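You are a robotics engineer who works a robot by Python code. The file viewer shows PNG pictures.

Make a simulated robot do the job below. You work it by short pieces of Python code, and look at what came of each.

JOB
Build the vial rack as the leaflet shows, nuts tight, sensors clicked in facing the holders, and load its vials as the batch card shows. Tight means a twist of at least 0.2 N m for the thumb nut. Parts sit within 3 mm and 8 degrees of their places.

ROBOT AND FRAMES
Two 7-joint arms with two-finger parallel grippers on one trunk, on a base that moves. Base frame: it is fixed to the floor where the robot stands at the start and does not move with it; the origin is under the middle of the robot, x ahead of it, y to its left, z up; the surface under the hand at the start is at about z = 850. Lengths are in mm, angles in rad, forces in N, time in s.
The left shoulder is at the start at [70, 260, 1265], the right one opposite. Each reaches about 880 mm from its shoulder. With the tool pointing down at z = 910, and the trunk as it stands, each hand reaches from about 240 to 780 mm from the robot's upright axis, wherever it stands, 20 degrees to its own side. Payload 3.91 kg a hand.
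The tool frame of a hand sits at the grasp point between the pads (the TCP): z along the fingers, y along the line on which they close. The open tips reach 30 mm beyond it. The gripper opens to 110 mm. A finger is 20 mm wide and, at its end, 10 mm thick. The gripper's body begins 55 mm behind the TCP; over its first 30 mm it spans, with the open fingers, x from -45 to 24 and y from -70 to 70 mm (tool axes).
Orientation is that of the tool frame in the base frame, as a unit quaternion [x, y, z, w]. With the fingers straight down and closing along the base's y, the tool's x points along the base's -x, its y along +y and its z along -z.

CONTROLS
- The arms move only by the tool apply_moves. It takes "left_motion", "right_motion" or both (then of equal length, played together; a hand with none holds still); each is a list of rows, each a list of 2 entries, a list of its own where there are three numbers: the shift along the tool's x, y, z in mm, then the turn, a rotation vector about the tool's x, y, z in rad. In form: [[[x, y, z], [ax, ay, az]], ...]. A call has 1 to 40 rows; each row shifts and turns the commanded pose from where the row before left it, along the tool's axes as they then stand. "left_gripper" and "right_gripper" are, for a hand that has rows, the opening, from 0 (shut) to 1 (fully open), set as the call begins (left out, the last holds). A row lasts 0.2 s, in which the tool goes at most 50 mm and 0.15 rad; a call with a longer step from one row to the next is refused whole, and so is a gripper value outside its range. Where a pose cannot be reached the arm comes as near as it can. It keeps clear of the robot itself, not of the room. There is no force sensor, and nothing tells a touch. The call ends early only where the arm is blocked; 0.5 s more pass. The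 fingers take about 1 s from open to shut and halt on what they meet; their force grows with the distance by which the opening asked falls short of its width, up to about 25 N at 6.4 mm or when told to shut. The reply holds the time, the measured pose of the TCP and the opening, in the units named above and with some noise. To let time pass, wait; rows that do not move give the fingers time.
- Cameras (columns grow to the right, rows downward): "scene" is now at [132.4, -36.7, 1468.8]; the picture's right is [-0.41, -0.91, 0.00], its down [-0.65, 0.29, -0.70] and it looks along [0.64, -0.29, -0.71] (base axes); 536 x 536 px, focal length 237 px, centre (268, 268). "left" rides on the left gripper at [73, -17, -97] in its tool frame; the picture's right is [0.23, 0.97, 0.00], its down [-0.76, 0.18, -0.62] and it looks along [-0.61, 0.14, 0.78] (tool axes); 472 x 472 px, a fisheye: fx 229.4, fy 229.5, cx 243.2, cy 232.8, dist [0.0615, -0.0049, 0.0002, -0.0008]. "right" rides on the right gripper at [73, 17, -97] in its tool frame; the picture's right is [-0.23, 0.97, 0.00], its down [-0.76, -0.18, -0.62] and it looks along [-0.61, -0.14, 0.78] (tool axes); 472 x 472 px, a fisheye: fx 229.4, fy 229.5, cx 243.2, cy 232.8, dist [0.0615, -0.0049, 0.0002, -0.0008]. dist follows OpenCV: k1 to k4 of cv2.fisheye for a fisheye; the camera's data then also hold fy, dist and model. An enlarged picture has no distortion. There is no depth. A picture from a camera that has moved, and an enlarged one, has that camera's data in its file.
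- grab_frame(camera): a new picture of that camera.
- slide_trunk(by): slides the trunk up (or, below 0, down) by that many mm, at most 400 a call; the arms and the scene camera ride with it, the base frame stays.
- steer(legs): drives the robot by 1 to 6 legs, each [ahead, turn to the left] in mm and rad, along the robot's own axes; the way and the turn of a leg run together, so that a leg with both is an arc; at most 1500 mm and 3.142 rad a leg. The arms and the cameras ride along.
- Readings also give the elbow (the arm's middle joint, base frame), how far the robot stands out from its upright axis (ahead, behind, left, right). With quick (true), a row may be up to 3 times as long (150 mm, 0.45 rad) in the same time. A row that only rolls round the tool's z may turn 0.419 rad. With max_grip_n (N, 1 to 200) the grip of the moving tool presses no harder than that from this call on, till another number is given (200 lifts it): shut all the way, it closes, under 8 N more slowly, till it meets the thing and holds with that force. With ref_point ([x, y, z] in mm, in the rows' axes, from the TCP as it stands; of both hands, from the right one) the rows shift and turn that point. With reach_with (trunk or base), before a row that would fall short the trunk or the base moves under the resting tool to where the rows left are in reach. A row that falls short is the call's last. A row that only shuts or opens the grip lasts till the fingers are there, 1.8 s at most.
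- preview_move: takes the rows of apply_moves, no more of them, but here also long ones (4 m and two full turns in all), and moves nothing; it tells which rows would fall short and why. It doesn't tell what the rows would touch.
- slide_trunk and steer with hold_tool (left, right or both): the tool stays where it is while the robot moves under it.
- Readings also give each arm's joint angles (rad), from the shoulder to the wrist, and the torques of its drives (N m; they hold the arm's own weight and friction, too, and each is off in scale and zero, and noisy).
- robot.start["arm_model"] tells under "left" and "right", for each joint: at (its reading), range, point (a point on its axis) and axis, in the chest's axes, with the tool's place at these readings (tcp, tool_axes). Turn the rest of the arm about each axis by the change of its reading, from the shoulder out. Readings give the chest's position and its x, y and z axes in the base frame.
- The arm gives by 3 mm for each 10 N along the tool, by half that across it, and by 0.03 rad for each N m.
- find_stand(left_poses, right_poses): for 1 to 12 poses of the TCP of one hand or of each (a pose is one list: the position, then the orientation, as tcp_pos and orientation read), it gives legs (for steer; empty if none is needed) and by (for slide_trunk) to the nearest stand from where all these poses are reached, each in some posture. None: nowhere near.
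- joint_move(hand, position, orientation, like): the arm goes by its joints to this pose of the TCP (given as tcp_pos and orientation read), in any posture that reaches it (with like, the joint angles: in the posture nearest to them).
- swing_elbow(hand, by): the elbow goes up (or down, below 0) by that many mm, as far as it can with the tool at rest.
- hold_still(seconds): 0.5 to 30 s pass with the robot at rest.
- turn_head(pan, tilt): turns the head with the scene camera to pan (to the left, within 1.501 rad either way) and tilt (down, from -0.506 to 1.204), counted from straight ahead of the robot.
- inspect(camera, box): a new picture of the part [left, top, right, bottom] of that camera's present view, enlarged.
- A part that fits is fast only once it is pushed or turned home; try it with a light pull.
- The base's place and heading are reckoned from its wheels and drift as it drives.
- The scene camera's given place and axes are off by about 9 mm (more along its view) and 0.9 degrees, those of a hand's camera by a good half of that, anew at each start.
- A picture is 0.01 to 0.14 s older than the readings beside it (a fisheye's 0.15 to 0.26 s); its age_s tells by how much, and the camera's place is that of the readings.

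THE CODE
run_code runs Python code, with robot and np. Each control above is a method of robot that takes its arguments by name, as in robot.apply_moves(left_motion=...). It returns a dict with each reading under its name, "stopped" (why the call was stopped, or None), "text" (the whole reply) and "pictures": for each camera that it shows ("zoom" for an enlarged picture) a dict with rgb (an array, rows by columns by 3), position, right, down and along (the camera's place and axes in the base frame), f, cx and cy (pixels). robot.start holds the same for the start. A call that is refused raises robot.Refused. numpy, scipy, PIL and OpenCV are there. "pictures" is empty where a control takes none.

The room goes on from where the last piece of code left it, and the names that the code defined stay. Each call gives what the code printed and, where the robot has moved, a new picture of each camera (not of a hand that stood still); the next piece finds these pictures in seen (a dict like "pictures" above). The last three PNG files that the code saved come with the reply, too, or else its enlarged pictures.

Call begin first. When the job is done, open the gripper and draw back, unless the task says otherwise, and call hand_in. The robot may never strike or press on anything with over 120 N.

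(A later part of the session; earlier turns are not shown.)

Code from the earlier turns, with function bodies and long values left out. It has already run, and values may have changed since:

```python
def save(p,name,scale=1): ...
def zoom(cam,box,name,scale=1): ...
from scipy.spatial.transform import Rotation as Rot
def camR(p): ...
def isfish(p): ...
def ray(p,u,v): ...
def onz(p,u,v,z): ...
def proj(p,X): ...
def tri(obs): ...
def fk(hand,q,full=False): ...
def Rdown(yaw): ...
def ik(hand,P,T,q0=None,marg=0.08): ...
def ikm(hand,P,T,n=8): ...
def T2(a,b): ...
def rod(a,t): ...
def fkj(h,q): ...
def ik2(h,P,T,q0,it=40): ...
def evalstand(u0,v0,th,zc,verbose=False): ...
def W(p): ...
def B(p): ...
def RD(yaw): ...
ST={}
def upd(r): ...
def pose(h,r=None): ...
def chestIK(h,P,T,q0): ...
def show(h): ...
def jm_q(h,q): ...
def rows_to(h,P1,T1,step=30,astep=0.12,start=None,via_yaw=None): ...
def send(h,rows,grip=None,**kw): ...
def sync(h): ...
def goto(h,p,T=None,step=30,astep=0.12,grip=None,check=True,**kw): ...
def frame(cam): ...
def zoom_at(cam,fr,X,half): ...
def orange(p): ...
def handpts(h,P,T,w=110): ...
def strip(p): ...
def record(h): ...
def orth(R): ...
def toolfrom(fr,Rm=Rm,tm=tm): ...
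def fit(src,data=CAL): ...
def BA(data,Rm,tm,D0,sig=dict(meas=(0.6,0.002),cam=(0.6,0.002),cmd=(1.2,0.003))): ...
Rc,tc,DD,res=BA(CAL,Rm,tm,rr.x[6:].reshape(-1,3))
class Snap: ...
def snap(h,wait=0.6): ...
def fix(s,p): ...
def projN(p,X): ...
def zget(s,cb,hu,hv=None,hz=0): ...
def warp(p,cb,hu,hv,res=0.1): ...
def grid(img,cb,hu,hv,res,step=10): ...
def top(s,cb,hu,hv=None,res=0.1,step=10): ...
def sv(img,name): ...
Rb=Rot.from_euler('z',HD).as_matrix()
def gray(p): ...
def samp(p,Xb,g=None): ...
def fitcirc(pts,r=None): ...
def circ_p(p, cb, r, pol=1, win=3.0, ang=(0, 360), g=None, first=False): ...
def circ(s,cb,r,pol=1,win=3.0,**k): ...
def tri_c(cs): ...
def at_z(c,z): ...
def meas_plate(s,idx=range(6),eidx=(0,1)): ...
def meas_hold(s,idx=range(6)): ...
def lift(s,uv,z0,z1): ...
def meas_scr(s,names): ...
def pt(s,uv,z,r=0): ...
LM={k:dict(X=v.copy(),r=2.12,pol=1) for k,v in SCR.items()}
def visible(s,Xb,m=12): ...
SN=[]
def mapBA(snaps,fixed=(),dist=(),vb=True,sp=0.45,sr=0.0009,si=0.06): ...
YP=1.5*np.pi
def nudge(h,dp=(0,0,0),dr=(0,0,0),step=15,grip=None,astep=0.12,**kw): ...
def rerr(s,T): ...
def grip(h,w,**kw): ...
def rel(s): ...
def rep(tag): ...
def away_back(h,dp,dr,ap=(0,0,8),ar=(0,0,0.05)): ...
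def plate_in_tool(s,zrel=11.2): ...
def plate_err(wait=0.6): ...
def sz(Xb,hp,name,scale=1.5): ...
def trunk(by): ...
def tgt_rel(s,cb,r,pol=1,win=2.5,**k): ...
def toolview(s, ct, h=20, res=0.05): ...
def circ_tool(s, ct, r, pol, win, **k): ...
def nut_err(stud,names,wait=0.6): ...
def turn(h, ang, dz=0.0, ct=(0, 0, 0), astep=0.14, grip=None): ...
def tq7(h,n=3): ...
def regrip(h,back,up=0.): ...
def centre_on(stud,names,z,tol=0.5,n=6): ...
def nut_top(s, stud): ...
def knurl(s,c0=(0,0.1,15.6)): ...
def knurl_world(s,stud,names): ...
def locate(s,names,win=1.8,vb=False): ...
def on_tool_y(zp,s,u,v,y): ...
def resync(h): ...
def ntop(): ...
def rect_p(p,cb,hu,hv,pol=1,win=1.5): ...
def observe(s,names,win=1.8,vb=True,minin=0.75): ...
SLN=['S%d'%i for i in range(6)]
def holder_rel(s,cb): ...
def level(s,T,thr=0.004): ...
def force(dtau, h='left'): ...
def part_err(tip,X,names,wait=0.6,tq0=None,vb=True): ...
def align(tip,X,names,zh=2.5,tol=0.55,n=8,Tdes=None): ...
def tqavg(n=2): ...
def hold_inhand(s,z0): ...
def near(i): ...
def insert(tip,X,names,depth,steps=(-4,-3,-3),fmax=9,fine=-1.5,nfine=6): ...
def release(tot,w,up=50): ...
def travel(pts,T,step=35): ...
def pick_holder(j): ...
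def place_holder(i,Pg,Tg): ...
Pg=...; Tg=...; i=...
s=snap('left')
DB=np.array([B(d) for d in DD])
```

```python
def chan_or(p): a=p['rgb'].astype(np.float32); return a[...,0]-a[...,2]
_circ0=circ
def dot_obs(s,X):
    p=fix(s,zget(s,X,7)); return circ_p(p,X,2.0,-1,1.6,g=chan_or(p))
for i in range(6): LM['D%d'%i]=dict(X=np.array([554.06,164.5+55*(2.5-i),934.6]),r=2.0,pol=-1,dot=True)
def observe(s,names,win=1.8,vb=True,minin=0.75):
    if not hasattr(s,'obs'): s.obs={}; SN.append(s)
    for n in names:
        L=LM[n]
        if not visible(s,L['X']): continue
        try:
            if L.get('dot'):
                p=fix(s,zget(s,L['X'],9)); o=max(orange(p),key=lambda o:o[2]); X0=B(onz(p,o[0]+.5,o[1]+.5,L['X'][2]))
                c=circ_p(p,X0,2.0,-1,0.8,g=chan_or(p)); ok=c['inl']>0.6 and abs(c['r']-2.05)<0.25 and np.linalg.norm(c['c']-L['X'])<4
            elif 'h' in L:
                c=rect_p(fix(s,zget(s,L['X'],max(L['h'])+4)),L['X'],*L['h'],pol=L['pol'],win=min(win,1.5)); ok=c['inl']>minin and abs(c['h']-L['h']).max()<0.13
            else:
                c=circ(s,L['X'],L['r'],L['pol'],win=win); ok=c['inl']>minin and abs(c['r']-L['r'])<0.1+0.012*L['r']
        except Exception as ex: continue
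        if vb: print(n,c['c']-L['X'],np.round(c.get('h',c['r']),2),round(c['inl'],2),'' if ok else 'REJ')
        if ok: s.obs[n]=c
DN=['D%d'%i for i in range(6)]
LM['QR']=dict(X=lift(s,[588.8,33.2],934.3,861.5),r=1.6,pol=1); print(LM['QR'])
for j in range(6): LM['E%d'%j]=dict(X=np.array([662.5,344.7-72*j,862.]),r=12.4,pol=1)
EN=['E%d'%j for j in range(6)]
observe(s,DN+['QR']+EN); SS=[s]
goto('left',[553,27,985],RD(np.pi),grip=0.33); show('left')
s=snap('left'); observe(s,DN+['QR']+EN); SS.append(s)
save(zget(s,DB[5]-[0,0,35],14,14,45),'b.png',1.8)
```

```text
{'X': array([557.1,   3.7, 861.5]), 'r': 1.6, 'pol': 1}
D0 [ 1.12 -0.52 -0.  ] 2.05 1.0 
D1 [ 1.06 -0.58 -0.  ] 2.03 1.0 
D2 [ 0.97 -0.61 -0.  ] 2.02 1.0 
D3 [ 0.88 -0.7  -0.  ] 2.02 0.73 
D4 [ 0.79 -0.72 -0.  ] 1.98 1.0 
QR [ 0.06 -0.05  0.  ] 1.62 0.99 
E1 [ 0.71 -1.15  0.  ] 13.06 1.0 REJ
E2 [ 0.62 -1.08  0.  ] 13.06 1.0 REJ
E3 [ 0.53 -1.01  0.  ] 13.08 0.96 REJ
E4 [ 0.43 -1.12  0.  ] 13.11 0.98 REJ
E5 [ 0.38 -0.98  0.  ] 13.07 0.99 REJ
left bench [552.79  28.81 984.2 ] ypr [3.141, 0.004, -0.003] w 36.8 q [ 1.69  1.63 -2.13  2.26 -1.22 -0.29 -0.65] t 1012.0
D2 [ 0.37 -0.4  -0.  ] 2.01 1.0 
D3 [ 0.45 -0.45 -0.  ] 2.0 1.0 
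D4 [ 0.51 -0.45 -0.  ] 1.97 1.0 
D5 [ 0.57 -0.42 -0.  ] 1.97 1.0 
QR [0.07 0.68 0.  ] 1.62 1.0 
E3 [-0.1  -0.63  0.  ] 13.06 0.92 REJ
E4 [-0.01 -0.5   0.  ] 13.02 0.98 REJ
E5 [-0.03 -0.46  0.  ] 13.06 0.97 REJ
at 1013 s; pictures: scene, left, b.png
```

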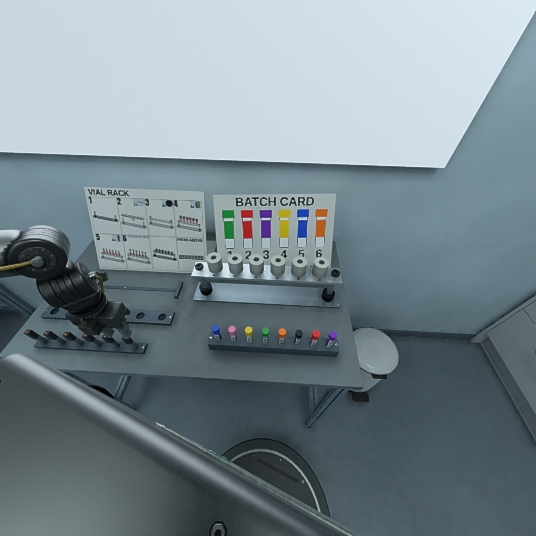

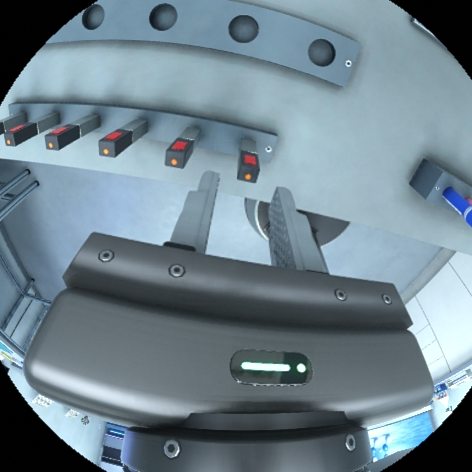

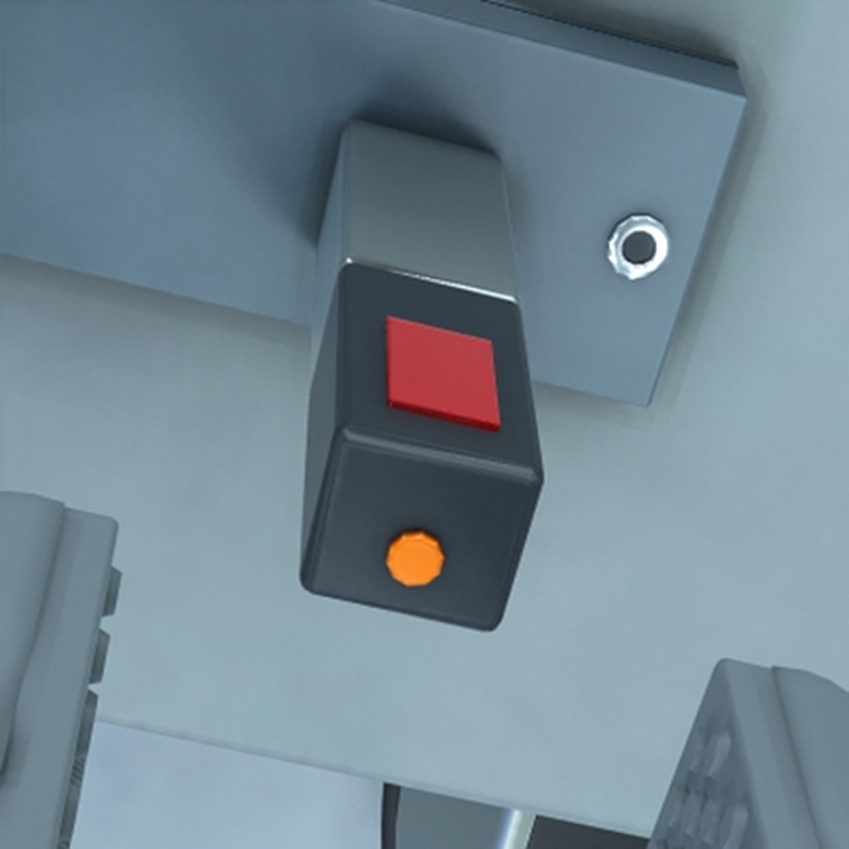

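```python
for j in range(6): LM['E%d'%j]['r']=13.06
observe(s,EN,vb=False)
for p_,yaw in (([575,160,990],np.pi),([565,270,985],np.pi),([600,150,1000],1.3*np.pi),([580,60,995],1.2*np.pi)):
    goto('left',p_,RD(yaw)); s=snap('left'); observe(s,DN+['QR']+EN,vb=False); SS.append(s); print(list(s.obs),ST['left_joint angles'])
mapBA(SS,dist=[('D%d'%i,'D%d'%(i+1),55) for i in range(5)]+[('E%d'%i,'E%d'%(i+1),72) for i in range(5)],vb=False)
for k in DN+EN+['QR']: print(k,LM[k]['X'])
for s_ in SS:
    if s_ in SN: SN.remove(s_)
def sensor_over(j):
    D=LM['D%d'%j]['X']; names=DN[:j+1][-4:]+EN+(['QR'] if j>3 else [])
    goto('left',D+[-0.8,0,48],RD(np.pi),grip=0.3); s=resync('left'); locate(s,names)
    tgt=D+[-0.8,0,8.0]
    nudge('left',tgt-s.Pb,level(s,RD(np.pi),0.003),step=10)
    for it in range(6):
        s=snap('left'); locate(s,names); e=s.Pb-tgt; r_=Rot.from_matrix(s.Tb@(Rb.T@RD(np.pi)).T).as_rotvec()
        print('  at grip',e,(r_*1000).round(1),len(s.obs))
        if abs(e[0])<0.8 and abs(e[1])<0.5 and abs(e[2])<1.2: break
        nudge('left',-0.8*e)
    return s,names
s,names=sensor_over(5); save(s.fr,'a.png',1.5)
```

```text
['D0', 'D1', 'D3', 'D4', 'D5', 'QR', 'E0', 'E1', 'E2', 'E3', 'E4', 'E5'] [1.641, 1.815, -1.995, 1.866, -1.23, -0.117, -1.197]
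['D2', 'D3', 'D4', 'D5', 'E0', 'E1', 'E2', 'E3', 'E4'] [1.611, 1.857, -1.995, 1.482, -1.183, 0.024, -1.599]
['D0', 'D1', 'D2', 'D4', 'E2', 'E3', 'E4', 'E5'] [1.681, 1.751, -1.977, 1.834, -1.285, -0.103, -0.213]
['D2', 'D3', 'D4', 'D5', 'QR', 'E3', 'E4', 'E5'] [1.609, 1.653, -1.986, 2.124, -1.246, -0.199, -0.162]
D0 [554.16 301.71 934.77]
D1 [554.16 246.7  934.76]
D2 [554.17 191.7  934.76]
D3 [554.18 136.69 934.75]
D4 [554.19  81.69 934.75]
D5 [554.2   26.7  934.74]
E0 [662.17 344.23 861.99]
E1 [662.21 272.22 861.99]
E2 [662.2  200.21 861.98]
E3 [662.19 128.22 861.98]
E4 [662.16  56.23 861.97]
E5 [662.12 -15.76 861.96]
QR [557.11   4.68 862.86]
  at grip [ 0.17  0.67 -0.89] [ 1.6 -3.1 -1.3] 7
  at grip [0.44 0.5  0.99] [ 1.7 -3.1 -0.9] 7
  at grip [-0.49 -0.55 -0.19] [ 1.8 -3.1 -1.1] 7
  at grip [-0.25 -0.52  0.7 ] [ 1.7 -3.2 -0.9] 7
  at grip [ 0.9  -0.47  0.59] [ 1.7 -3.  -1.2] 7
  at grip [-0.05  0.51 -0.58] [ 1.7 -2.8 -1. ] 7
at 1032 s; pictures: scene, left, a.png
```

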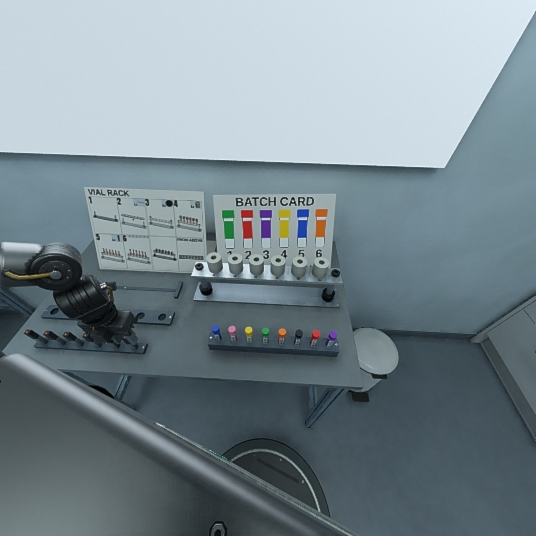

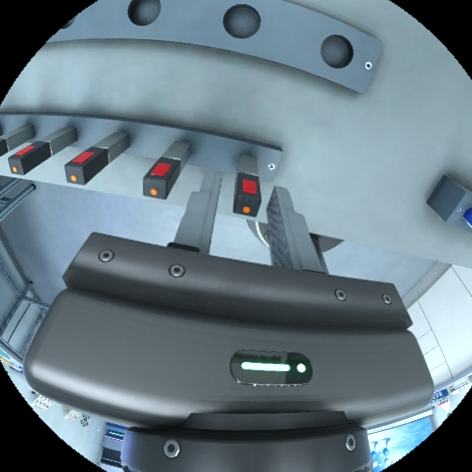

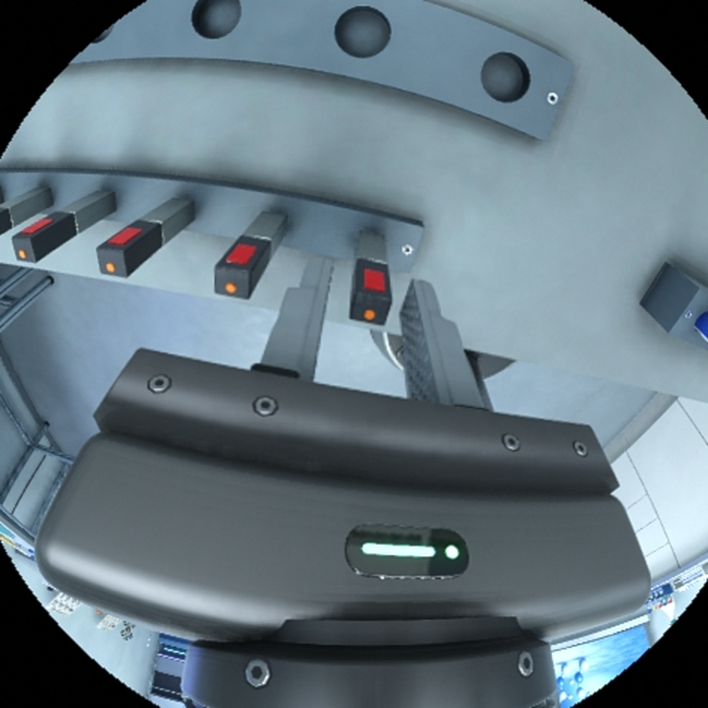

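```python
def dot_tool(s,z):
    Pb=B(s.P);Tb=Rb.T@s.T; zz=zget(s,Pb+Tb@np.array([0.8,0,z]),7); v=Snap(); v.h=s.h; v.P=np.zeros(3); v.T=Rb; p=fix(v,zz)
    o=max(orange(p),key=lambda o:o[2]); X0=B(onz(p,o[0]+.5,o[1]+.5,z)); return circ_p(p,X0,2.0,-1,0.8,g=chan_or(p))['c']
print(grip('left',0))
s=snap('left'); locate(s,[n for n in names if n!='D5']); Tg=Rb@s.Tb; sG5=s
dz=(s.Tb.T@(LM['D5']['X']-s.Pb)); print('dot by map',dz,'seen',dot_tool(s,dz[2]),Rot.from_matrix(s.Tb@(Rb.T@RD(np.pi)).T).as_rotvec()*1000)
zb=dz[2]+72.5
im0=toolview(s,[6,0,zb],16,0.04)
tq0=tqavg()
for by in (2,3,4,6):
    trunk(by); s=snap('left'); locate(s,[n for n in names if n!='D5']); print(by,s.Pb-sG5.Pb,force(np.array(ST['left_joint torques'])-tq0),dot_tool(s,dz[2]))
im1=toolview(s,[6,0,zb],16,0.04); sv(np.hstack([im0,im1]),'a.png')
```

```text
14.1
dot by map [1.31 0.44 9.16] seen [ 1.53 -0.05  9.16] [ 1.73 -2.12 -0.67]
2 [0.43 0.29 1.46] [ 0.46  0.02 -1.42] [ 1.54 -0.04  9.16]
3 [0.52 0.28 4.21] [ 0.49 -0.15 -2.18] [ 1.53 -0.03  9.16]
4 [0.28 0.28 8.29] [ 0.56  0.08 -1.26] [ 1.53 -0.03  9.16]
6 [ 0.42  0.17 14.33] [ 0.57 -0.12 -1.27] [ 1.53 -0.02  9.16]
at 1040 s; pictures: scene, right, left, a.png
```

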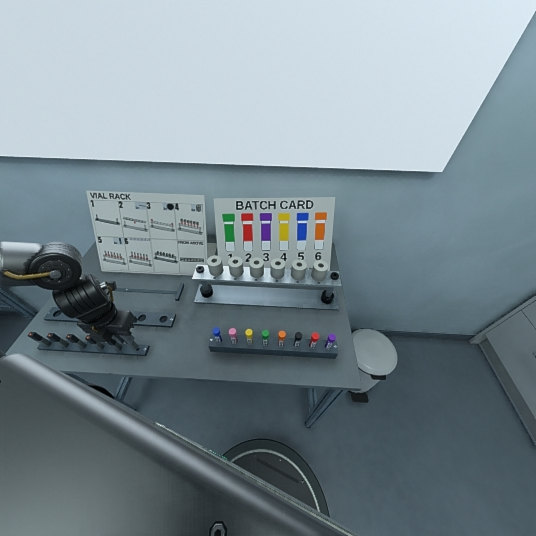

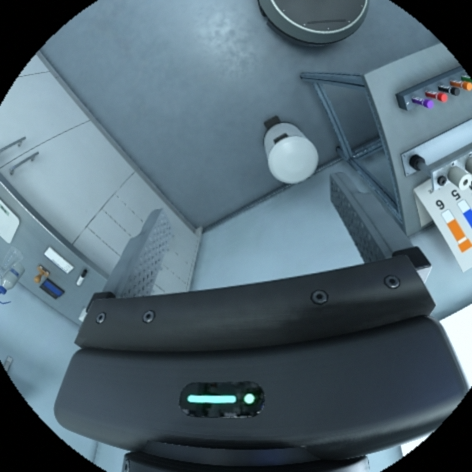

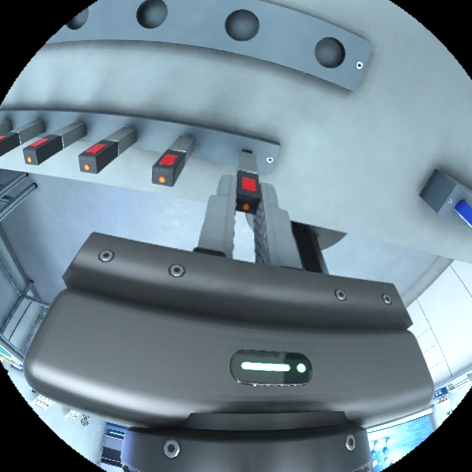

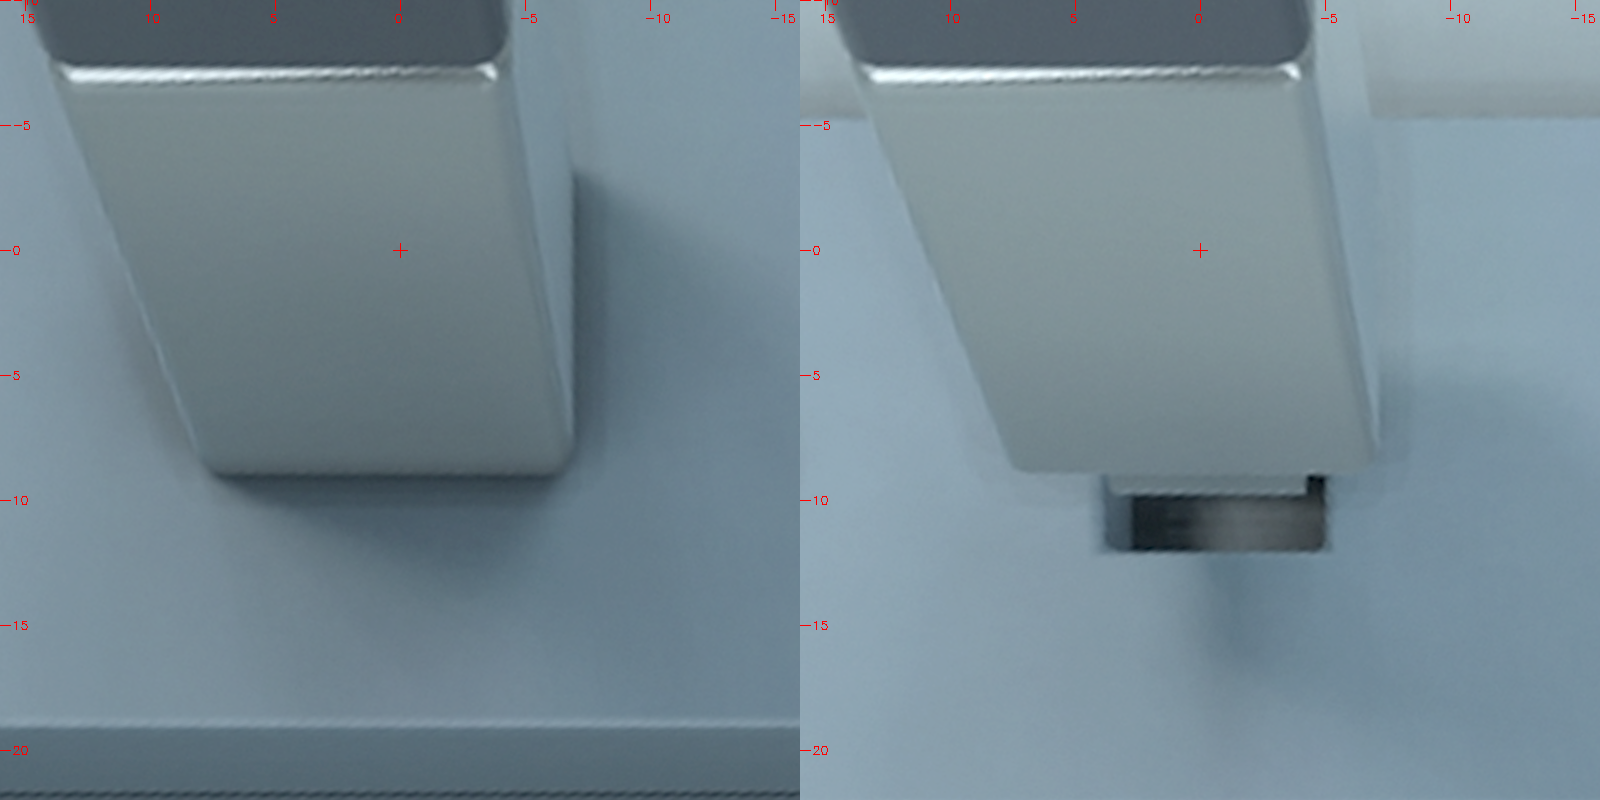

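```python
trunk(-0.01) if False else None
nudge('left',[0,0,40],step=15); s=snap('left'); locate(s,[n for n in names if n!='D5'])
pz=fix(s,zget(s,[556.5,26.7,862],10)); c=rect_p(pz,[556.5,26.7,862],3.4,4.4,1,1.5); print(c['c']+s.corr[:3],c['h'],c['inl'],s.corr)
sv(top(s,[556.5,20,862],20,25,0.05,5),'a.png')
nudge('left',[25,0,15],step=15); trunk(-15)
travel([[640,10,1040],[690,-60,1100],[690,-330,1140]],Tg)
Tt=Rot.from_rotvec(W([0,0.85,0])).as_matrix()@RD(np.pi)
goto('left',[660,-350,1180],Tt); show('left')
P,T=pose('left'); zp=sz(B(P+T@[0,0,70]),22,'b.png',1.7)
Tt2=Rot.from_rotvec(W([0,0.85,0])).as_matrix()@RD(1.5*np.pi)
goto('left',[660,-350,1180],Tt2); show('left')
P,T=pose('left'); zp=sz(B(P+T@[0,0,70]),22,'c.png',1.7)
```

```text
[555.54  26.66 861.82] [2.16 4.81] 0.9666666666666667 [-0.62  0.05 -0.18  0.12  0.34 -0.61]
left bench [ 661.98 -350.51 1182.2 ] ypr [3.14, -0.853, 0.002] w 14.0 q [ 1.98  0.21 -2.42  1.34 -1.24  1.39 -0.4 ] t 1050.3
left bench [ 660.42 -349.38 1182.2 ] ypr [-1.568, -0.001, -0.848] w 14.0 q [ 1.97  0.22 -2.4   1.34 -1.27  1.38  1.17] t 1053.6
at 1054 s; pictures: scene, right, left, a.png, b.png, c.png
```

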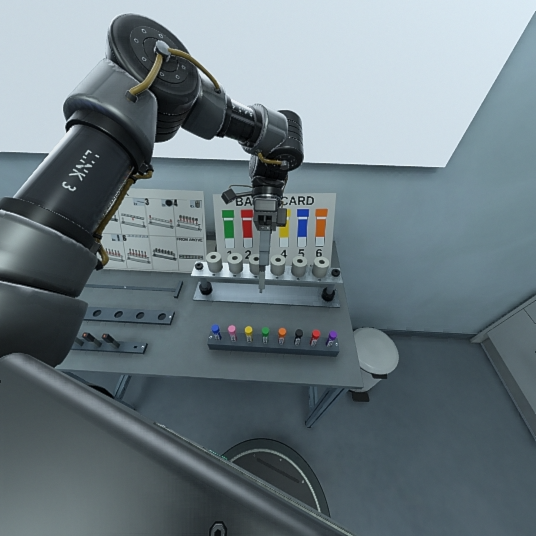

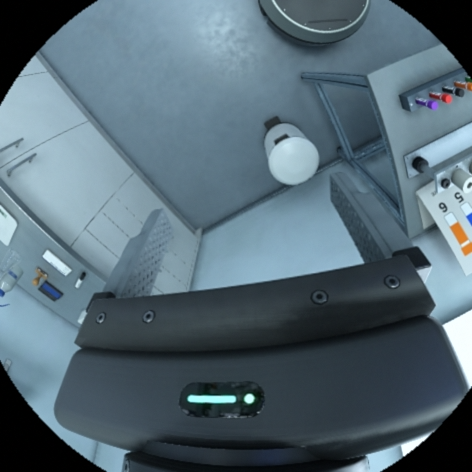

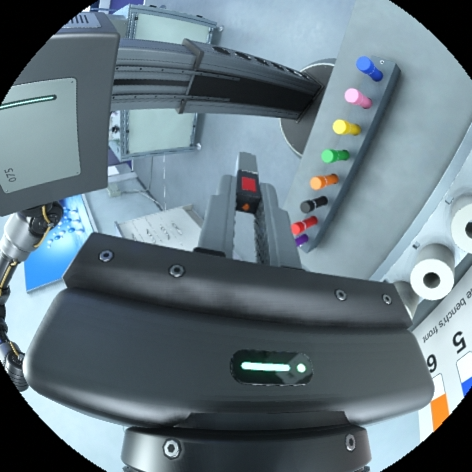

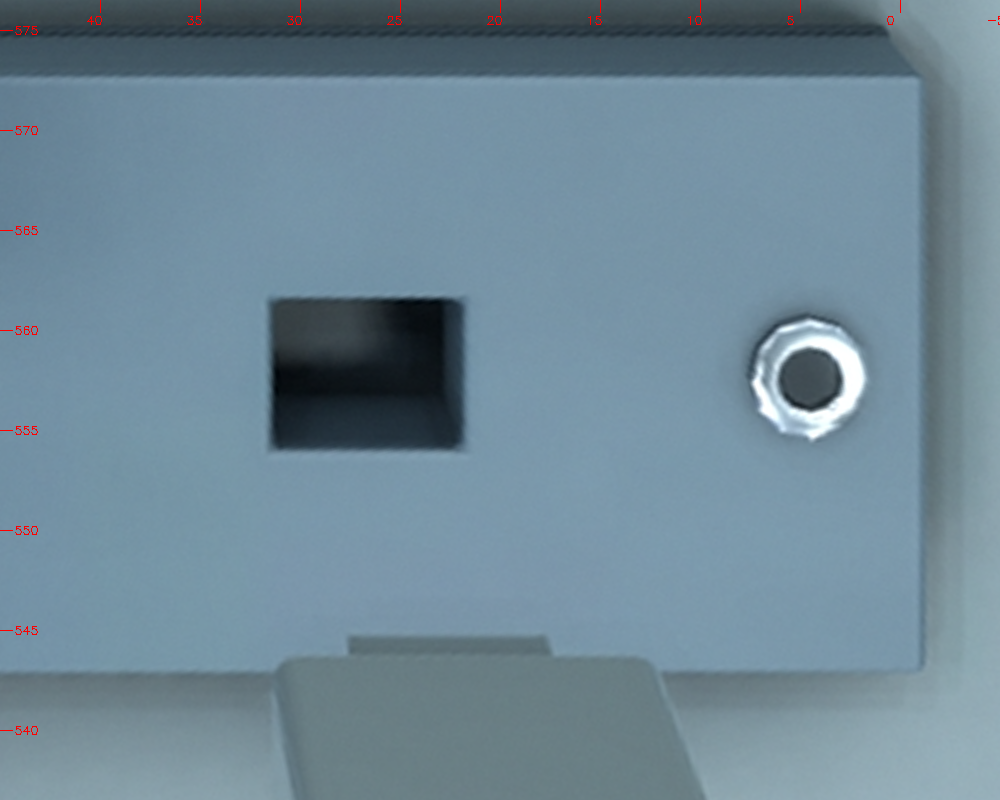

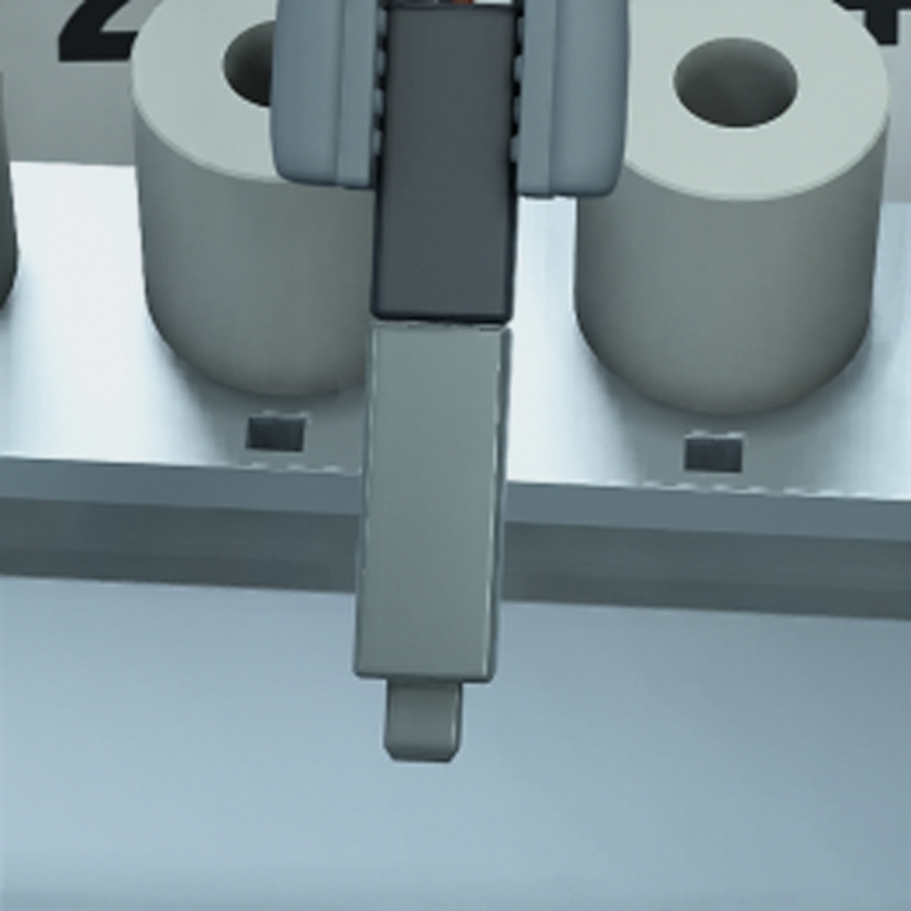

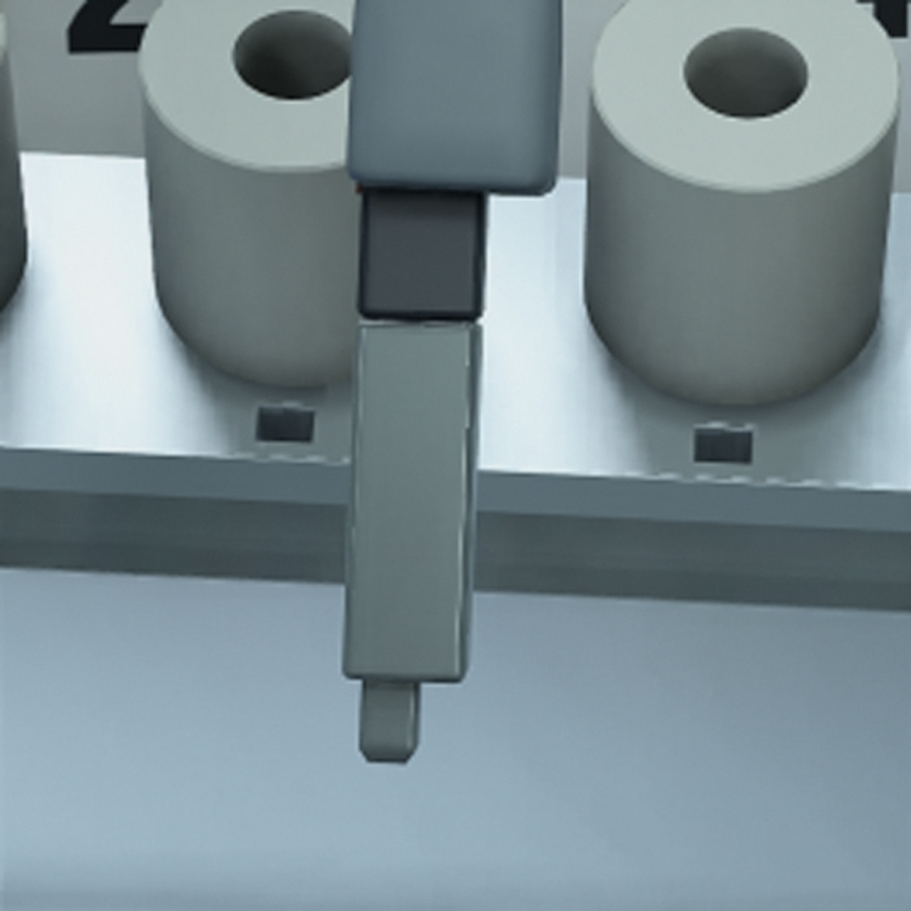

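```python
for i in range(6): LM['C%d'%i]=dict(X=LM['P%d'%i]['X']+[0,0,50.0],r=9.09,pol=1)
CN=['C%d'%i for i in range(6)]
goto('left',[700,-350,1150],RD(1.5*np.pi)); resync('left')
SC=[]
for p_,yaw in (([715,-450,1120],1.5*np.pi),([715,-400,1120],2*np.pi-0.5),([715,-250,1120],2*np.pi-0.4),([715,-230,1120],1.5*np.pi),([720,-280,1120],np.pi),([720,-440,1120],np.pi)):
    goto('left',p_,RD(yaw)); s=snap('left'); observe(s,CN+SLN+['LF','LB','RF','RB'],vb=False); SC.append(s); print(list(s.obs))
mapBA(SC,fixed=[k for k in LM if k not in CN],vb=False)
for i,k in enumerate(CN): print(k,LM[k]['X']-LM['P%d'%i]['X'])
for s_ in SC: SN.remove(s_)
save(s.fr,'a.png',1.5)
```

```text
['C2', 'C3', 'C4', 'S2', 'S3', 'S4']
['C2', 'C5', 'S5', 'RF']
['C0', 'C2', 'C3', 'C5', 'S0', 'S2', 'S3', 'S4', 'S5', 'LF', 'RF']
['C0', 'C1', 'S0', 'S1', 'S3', 'LF']
['C0', 'C1', 'C2', 'C3', 'C4', 'C5', 'S0', 'S3', 'S4', 'S5']
['C1', 'C2', 'C3', 'C4', 'C5', 'S0', 'S1', 'S2', 'S5']
C0 [-0.13 -0.47 49.18]
C1 [-0.23 -0.52 49.12]
C2 [ 0.09 -0.19 49.16]
C3 [ 0.57 -0.5  49.16]
C4 [-0.23 -0.49 49.2 ]
C5 [ 0.28 -0.51 49.1 ]
at 1072 s; pictures: scene, left, a.png
```

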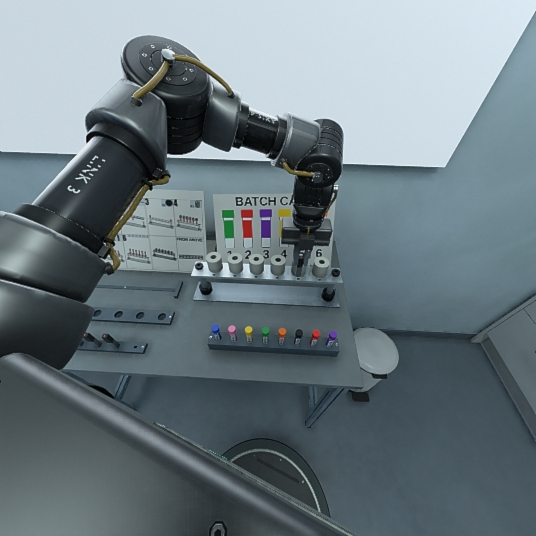

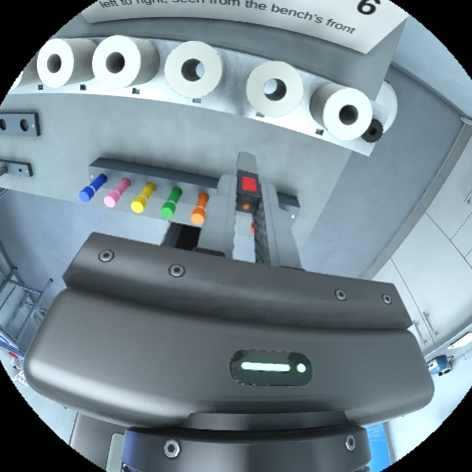

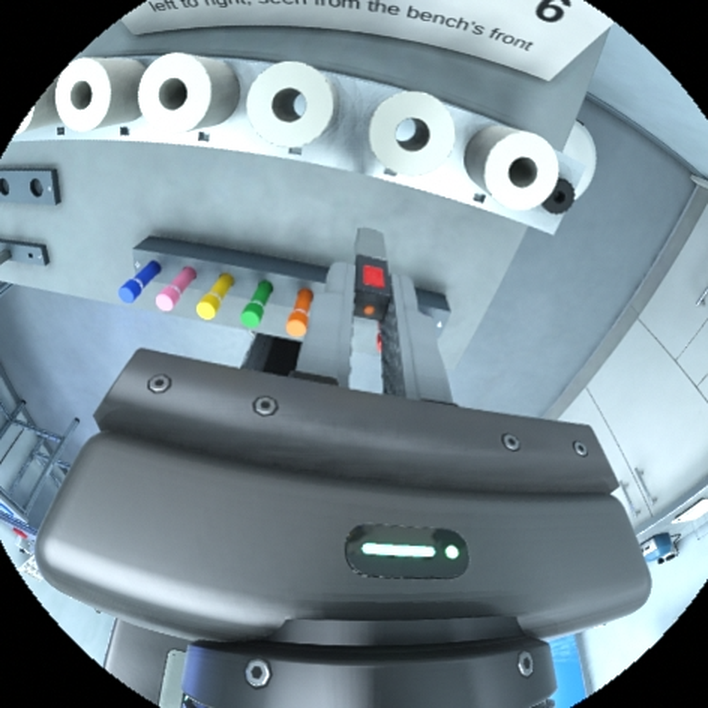

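```python
for s_ in SC:
    keep=dict(s_.obs); s_.obs={k:v for k,v in keep.items() if k not in CN}; mapBA([s_],fixed=list(LM),vb=False); s_.obs=keep
    dR=Rot.from_rotvec(s_.corr[3:]/1000).as_matrix(); out=[]
    for k,c in keep.items():
        if k in CN:
            o=s_.Pb+dR@(c['o']-B(s_.P)); d=dR@(c['c']-c['o']); X=o+d*(1026.95-o[2])/d[2]
            out.append('%s(%.2f %.2f r%.2f ang%d)'%(k,*(X-LM['P'+k[1]]['X'])[:2],c['r'],np.degrees(np.arctan2(np.hypot(*d[:2]),-d[2]))))
    print(s_.corr[:3],' '.join(out))
sv(top(s,[775,-416,1027.8],35,65,0.1,5),'a.png')
```

```text
[ 0.31 -0.02 -0.7 ] C2(0.15 -0.10 r9.13 ang28) C3(0.66 -0.50 r9.13 ang24) C4(-0.14 -0.58 r9.15 ang30)
[ 0.33  1.1  -0.46] C2(-0.08 -0.65 r9.09 ang38) C5(0.13 -0.41 r9.12 ang44)
[0.29 1.13 0.01] C0(-0.14 -0.53 r9.10 ang37) C2(0.08 -0.20 r9.08 ang39) C3(0.53 -0.49 r9.08 ang45) C5(0.25 -0.42 r9.07 ang57)
[-0.11 -0.11 -0.26] C0(-0.14 -0.48 r9.10 ang25) C1(-0.27 -0.50 r9.12 ang33)
[-0.54  0.62  1.2 ] C0(-0.13 -0.40 r9.02 ang21) C1(-0.23 -0.54 r9.07 ang3) C2(0.09 -0.22 r9.07 ang15) C3(0.54 -0.53 r9.05 ang31) C4(-0.26 -0.54 r9.04 ang43) C5(0.26 -0.45 r9.04 ang52)
[-1.01 -1.04 -0.1 ] C1(-0.21 -0.51 r9.13 ang41) C2(0.11 -0.16 r9.12 ang28) C3(0.57 -0.49 r9.13 ang11) C4(-0.22 -0.48 r9.13 ang8) C5(0.28 -0.53 r9.10 ang25)
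at 1072 s; pictures: a.png
```

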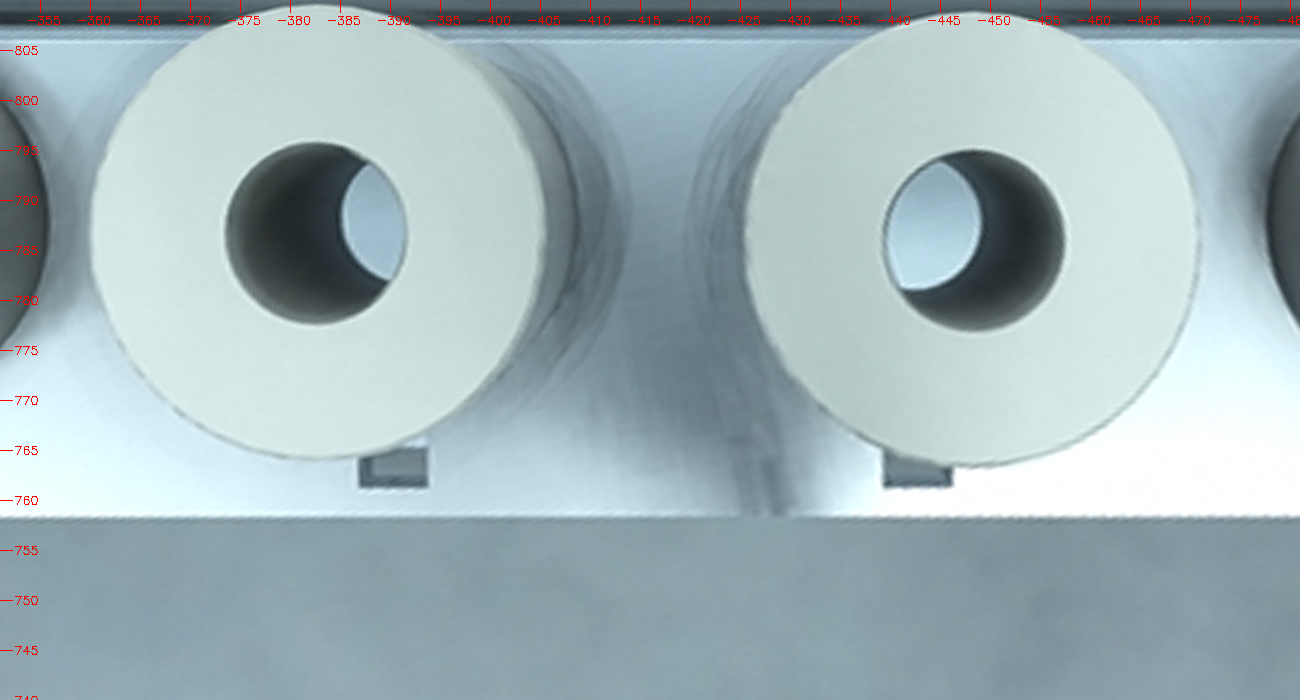

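```python
def snames(i,filled): return ['C%d'%j for j in range(6) if abs(j-i)<=2]+['S%d'%j for j in range(6) if j not in filled and 1<=abs(j-i)<=3]+(['RB','RF'] if i>=4 else ['LB','LF'] if i<=1 else [])
FILLED=[]
i=5; X=LM['S5']['X']; tip=np.array([4.4,0.35,90.7])
goto('left',X+[-12,0,150],Tg); s=resync('left'); print('dot',dot_tool(s,9.16))
e,tilt,s=part_err(tip,X,snames(i,FILLED))
nudge('left',[-e[0]-3,-e[1],10-e[2]],rerr(s,Tg)*(abs(rerr(s,Tg))>0.003),step=12)
e,tilt,s=align(tip,X,snames(i,FILLED),Tdes=Tg,tol=0.45,n=10); print(list(s.obs),Rot.from_matrix(s.Tb@(Rb.T@Tg).T).as_rotvec()*1000); show('left')
save(s.fr,'a.png',1.5); sz(X+[0,0,25],22,'b.png',1.5)
```

```text
dot [1.75 0.03 9.16]
err [-9.07  0.8  58.42] tilt [-3. -3.] n 6 z-cmd 0.2 F [0. 0. 0.]
err [-1.3  -1.24 10.77] tilt [-4.  5.] n 6 z-cmd 1.0 F [0. 0. 0.]
err [-1.37  0.59  2.27] tilt [-4.  6.] n 6 z-cmd 0.7 F [0. 0. 0.]
err [-0.05  0.54  1.93] tilt [-4.  6.] n 6 z-cmd 0.2 F [0. 0. 0.]
err [ 0.23 -0.7   2.6 ] tilt [-4.  5.] n 6 z-cmd 0.4 F [0. 0. 0.]
err [0.21 0.02 2.27] tilt [-4.  5.] n 6 z-cmd 0.2 F [0. 0. 0.]
['C3', 'C4', 'C5', 'S2', 'S3', 'RB'] [ 2.07 -3.18 -2.12]
left bench [ 750.71 -514.88 1070.2 ] ypr [3.139, 0.007, -0.005] w 14.0 q [ 1.78 -0.05 -2.16  1.09 -1.12  0.45 -0.05] t 1081.2
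at 1081 s; pictures: scene, left, a.png, b.png
```

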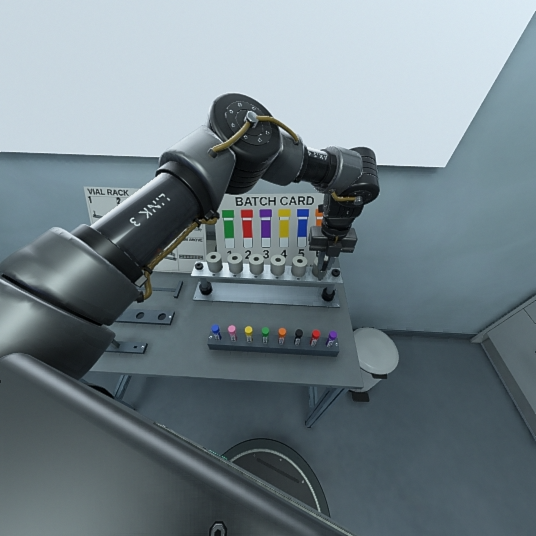

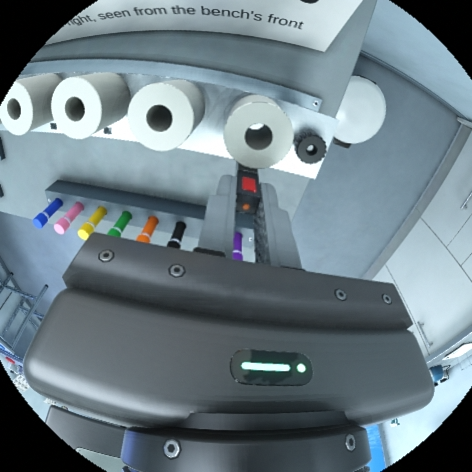

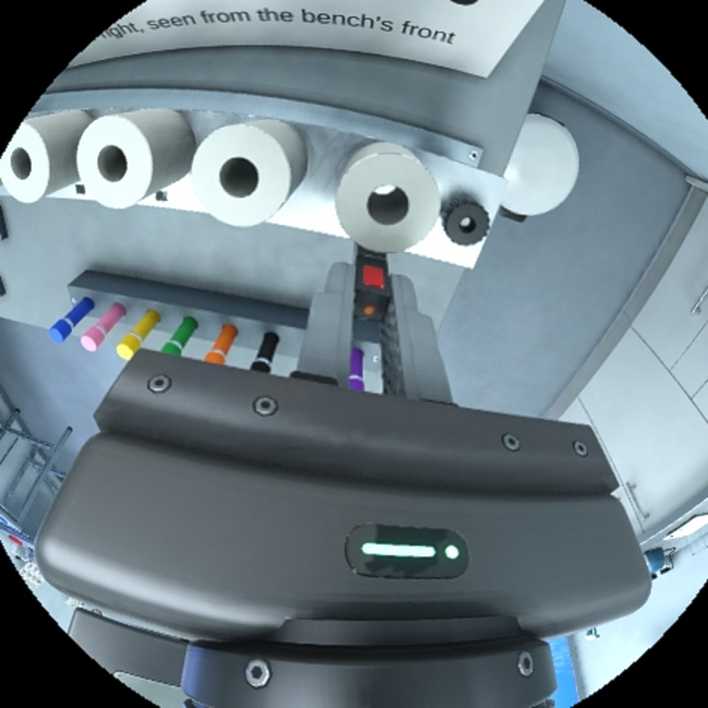

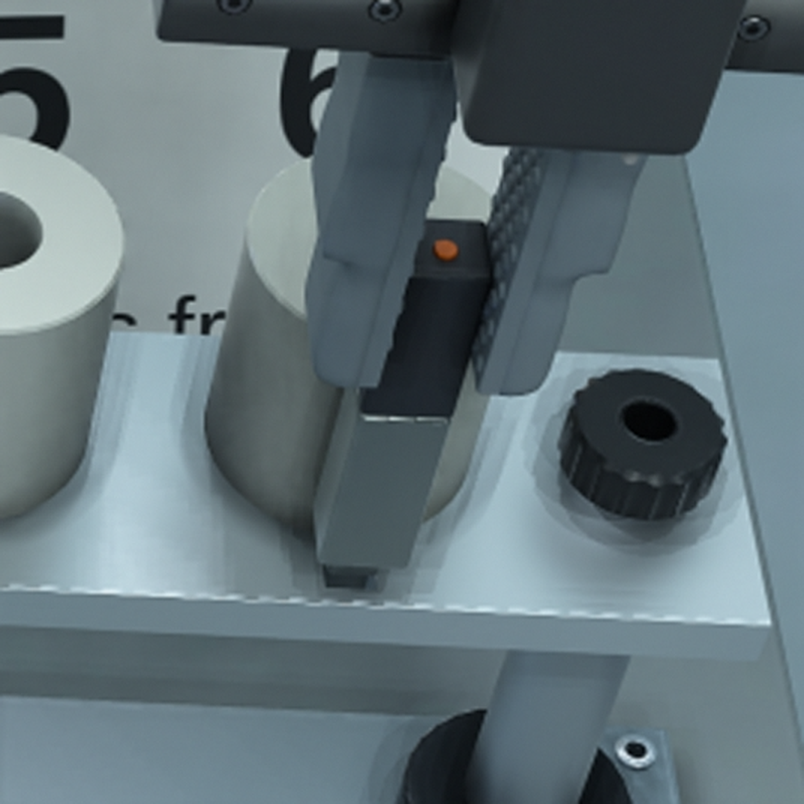

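```python
nudge('left',[-3,0,10]); nudge('left',[-35,0,30]); s=snap('left')
im=toolview(s,[6,0,81.66],16,0.04); sv(np.hstack([im1,im]),'a.png'); print(dot_tool(s,9.16))
```

```text
[1.75 0.03 9.16]
at 1084 s; pictures: scene, left, a.png
```

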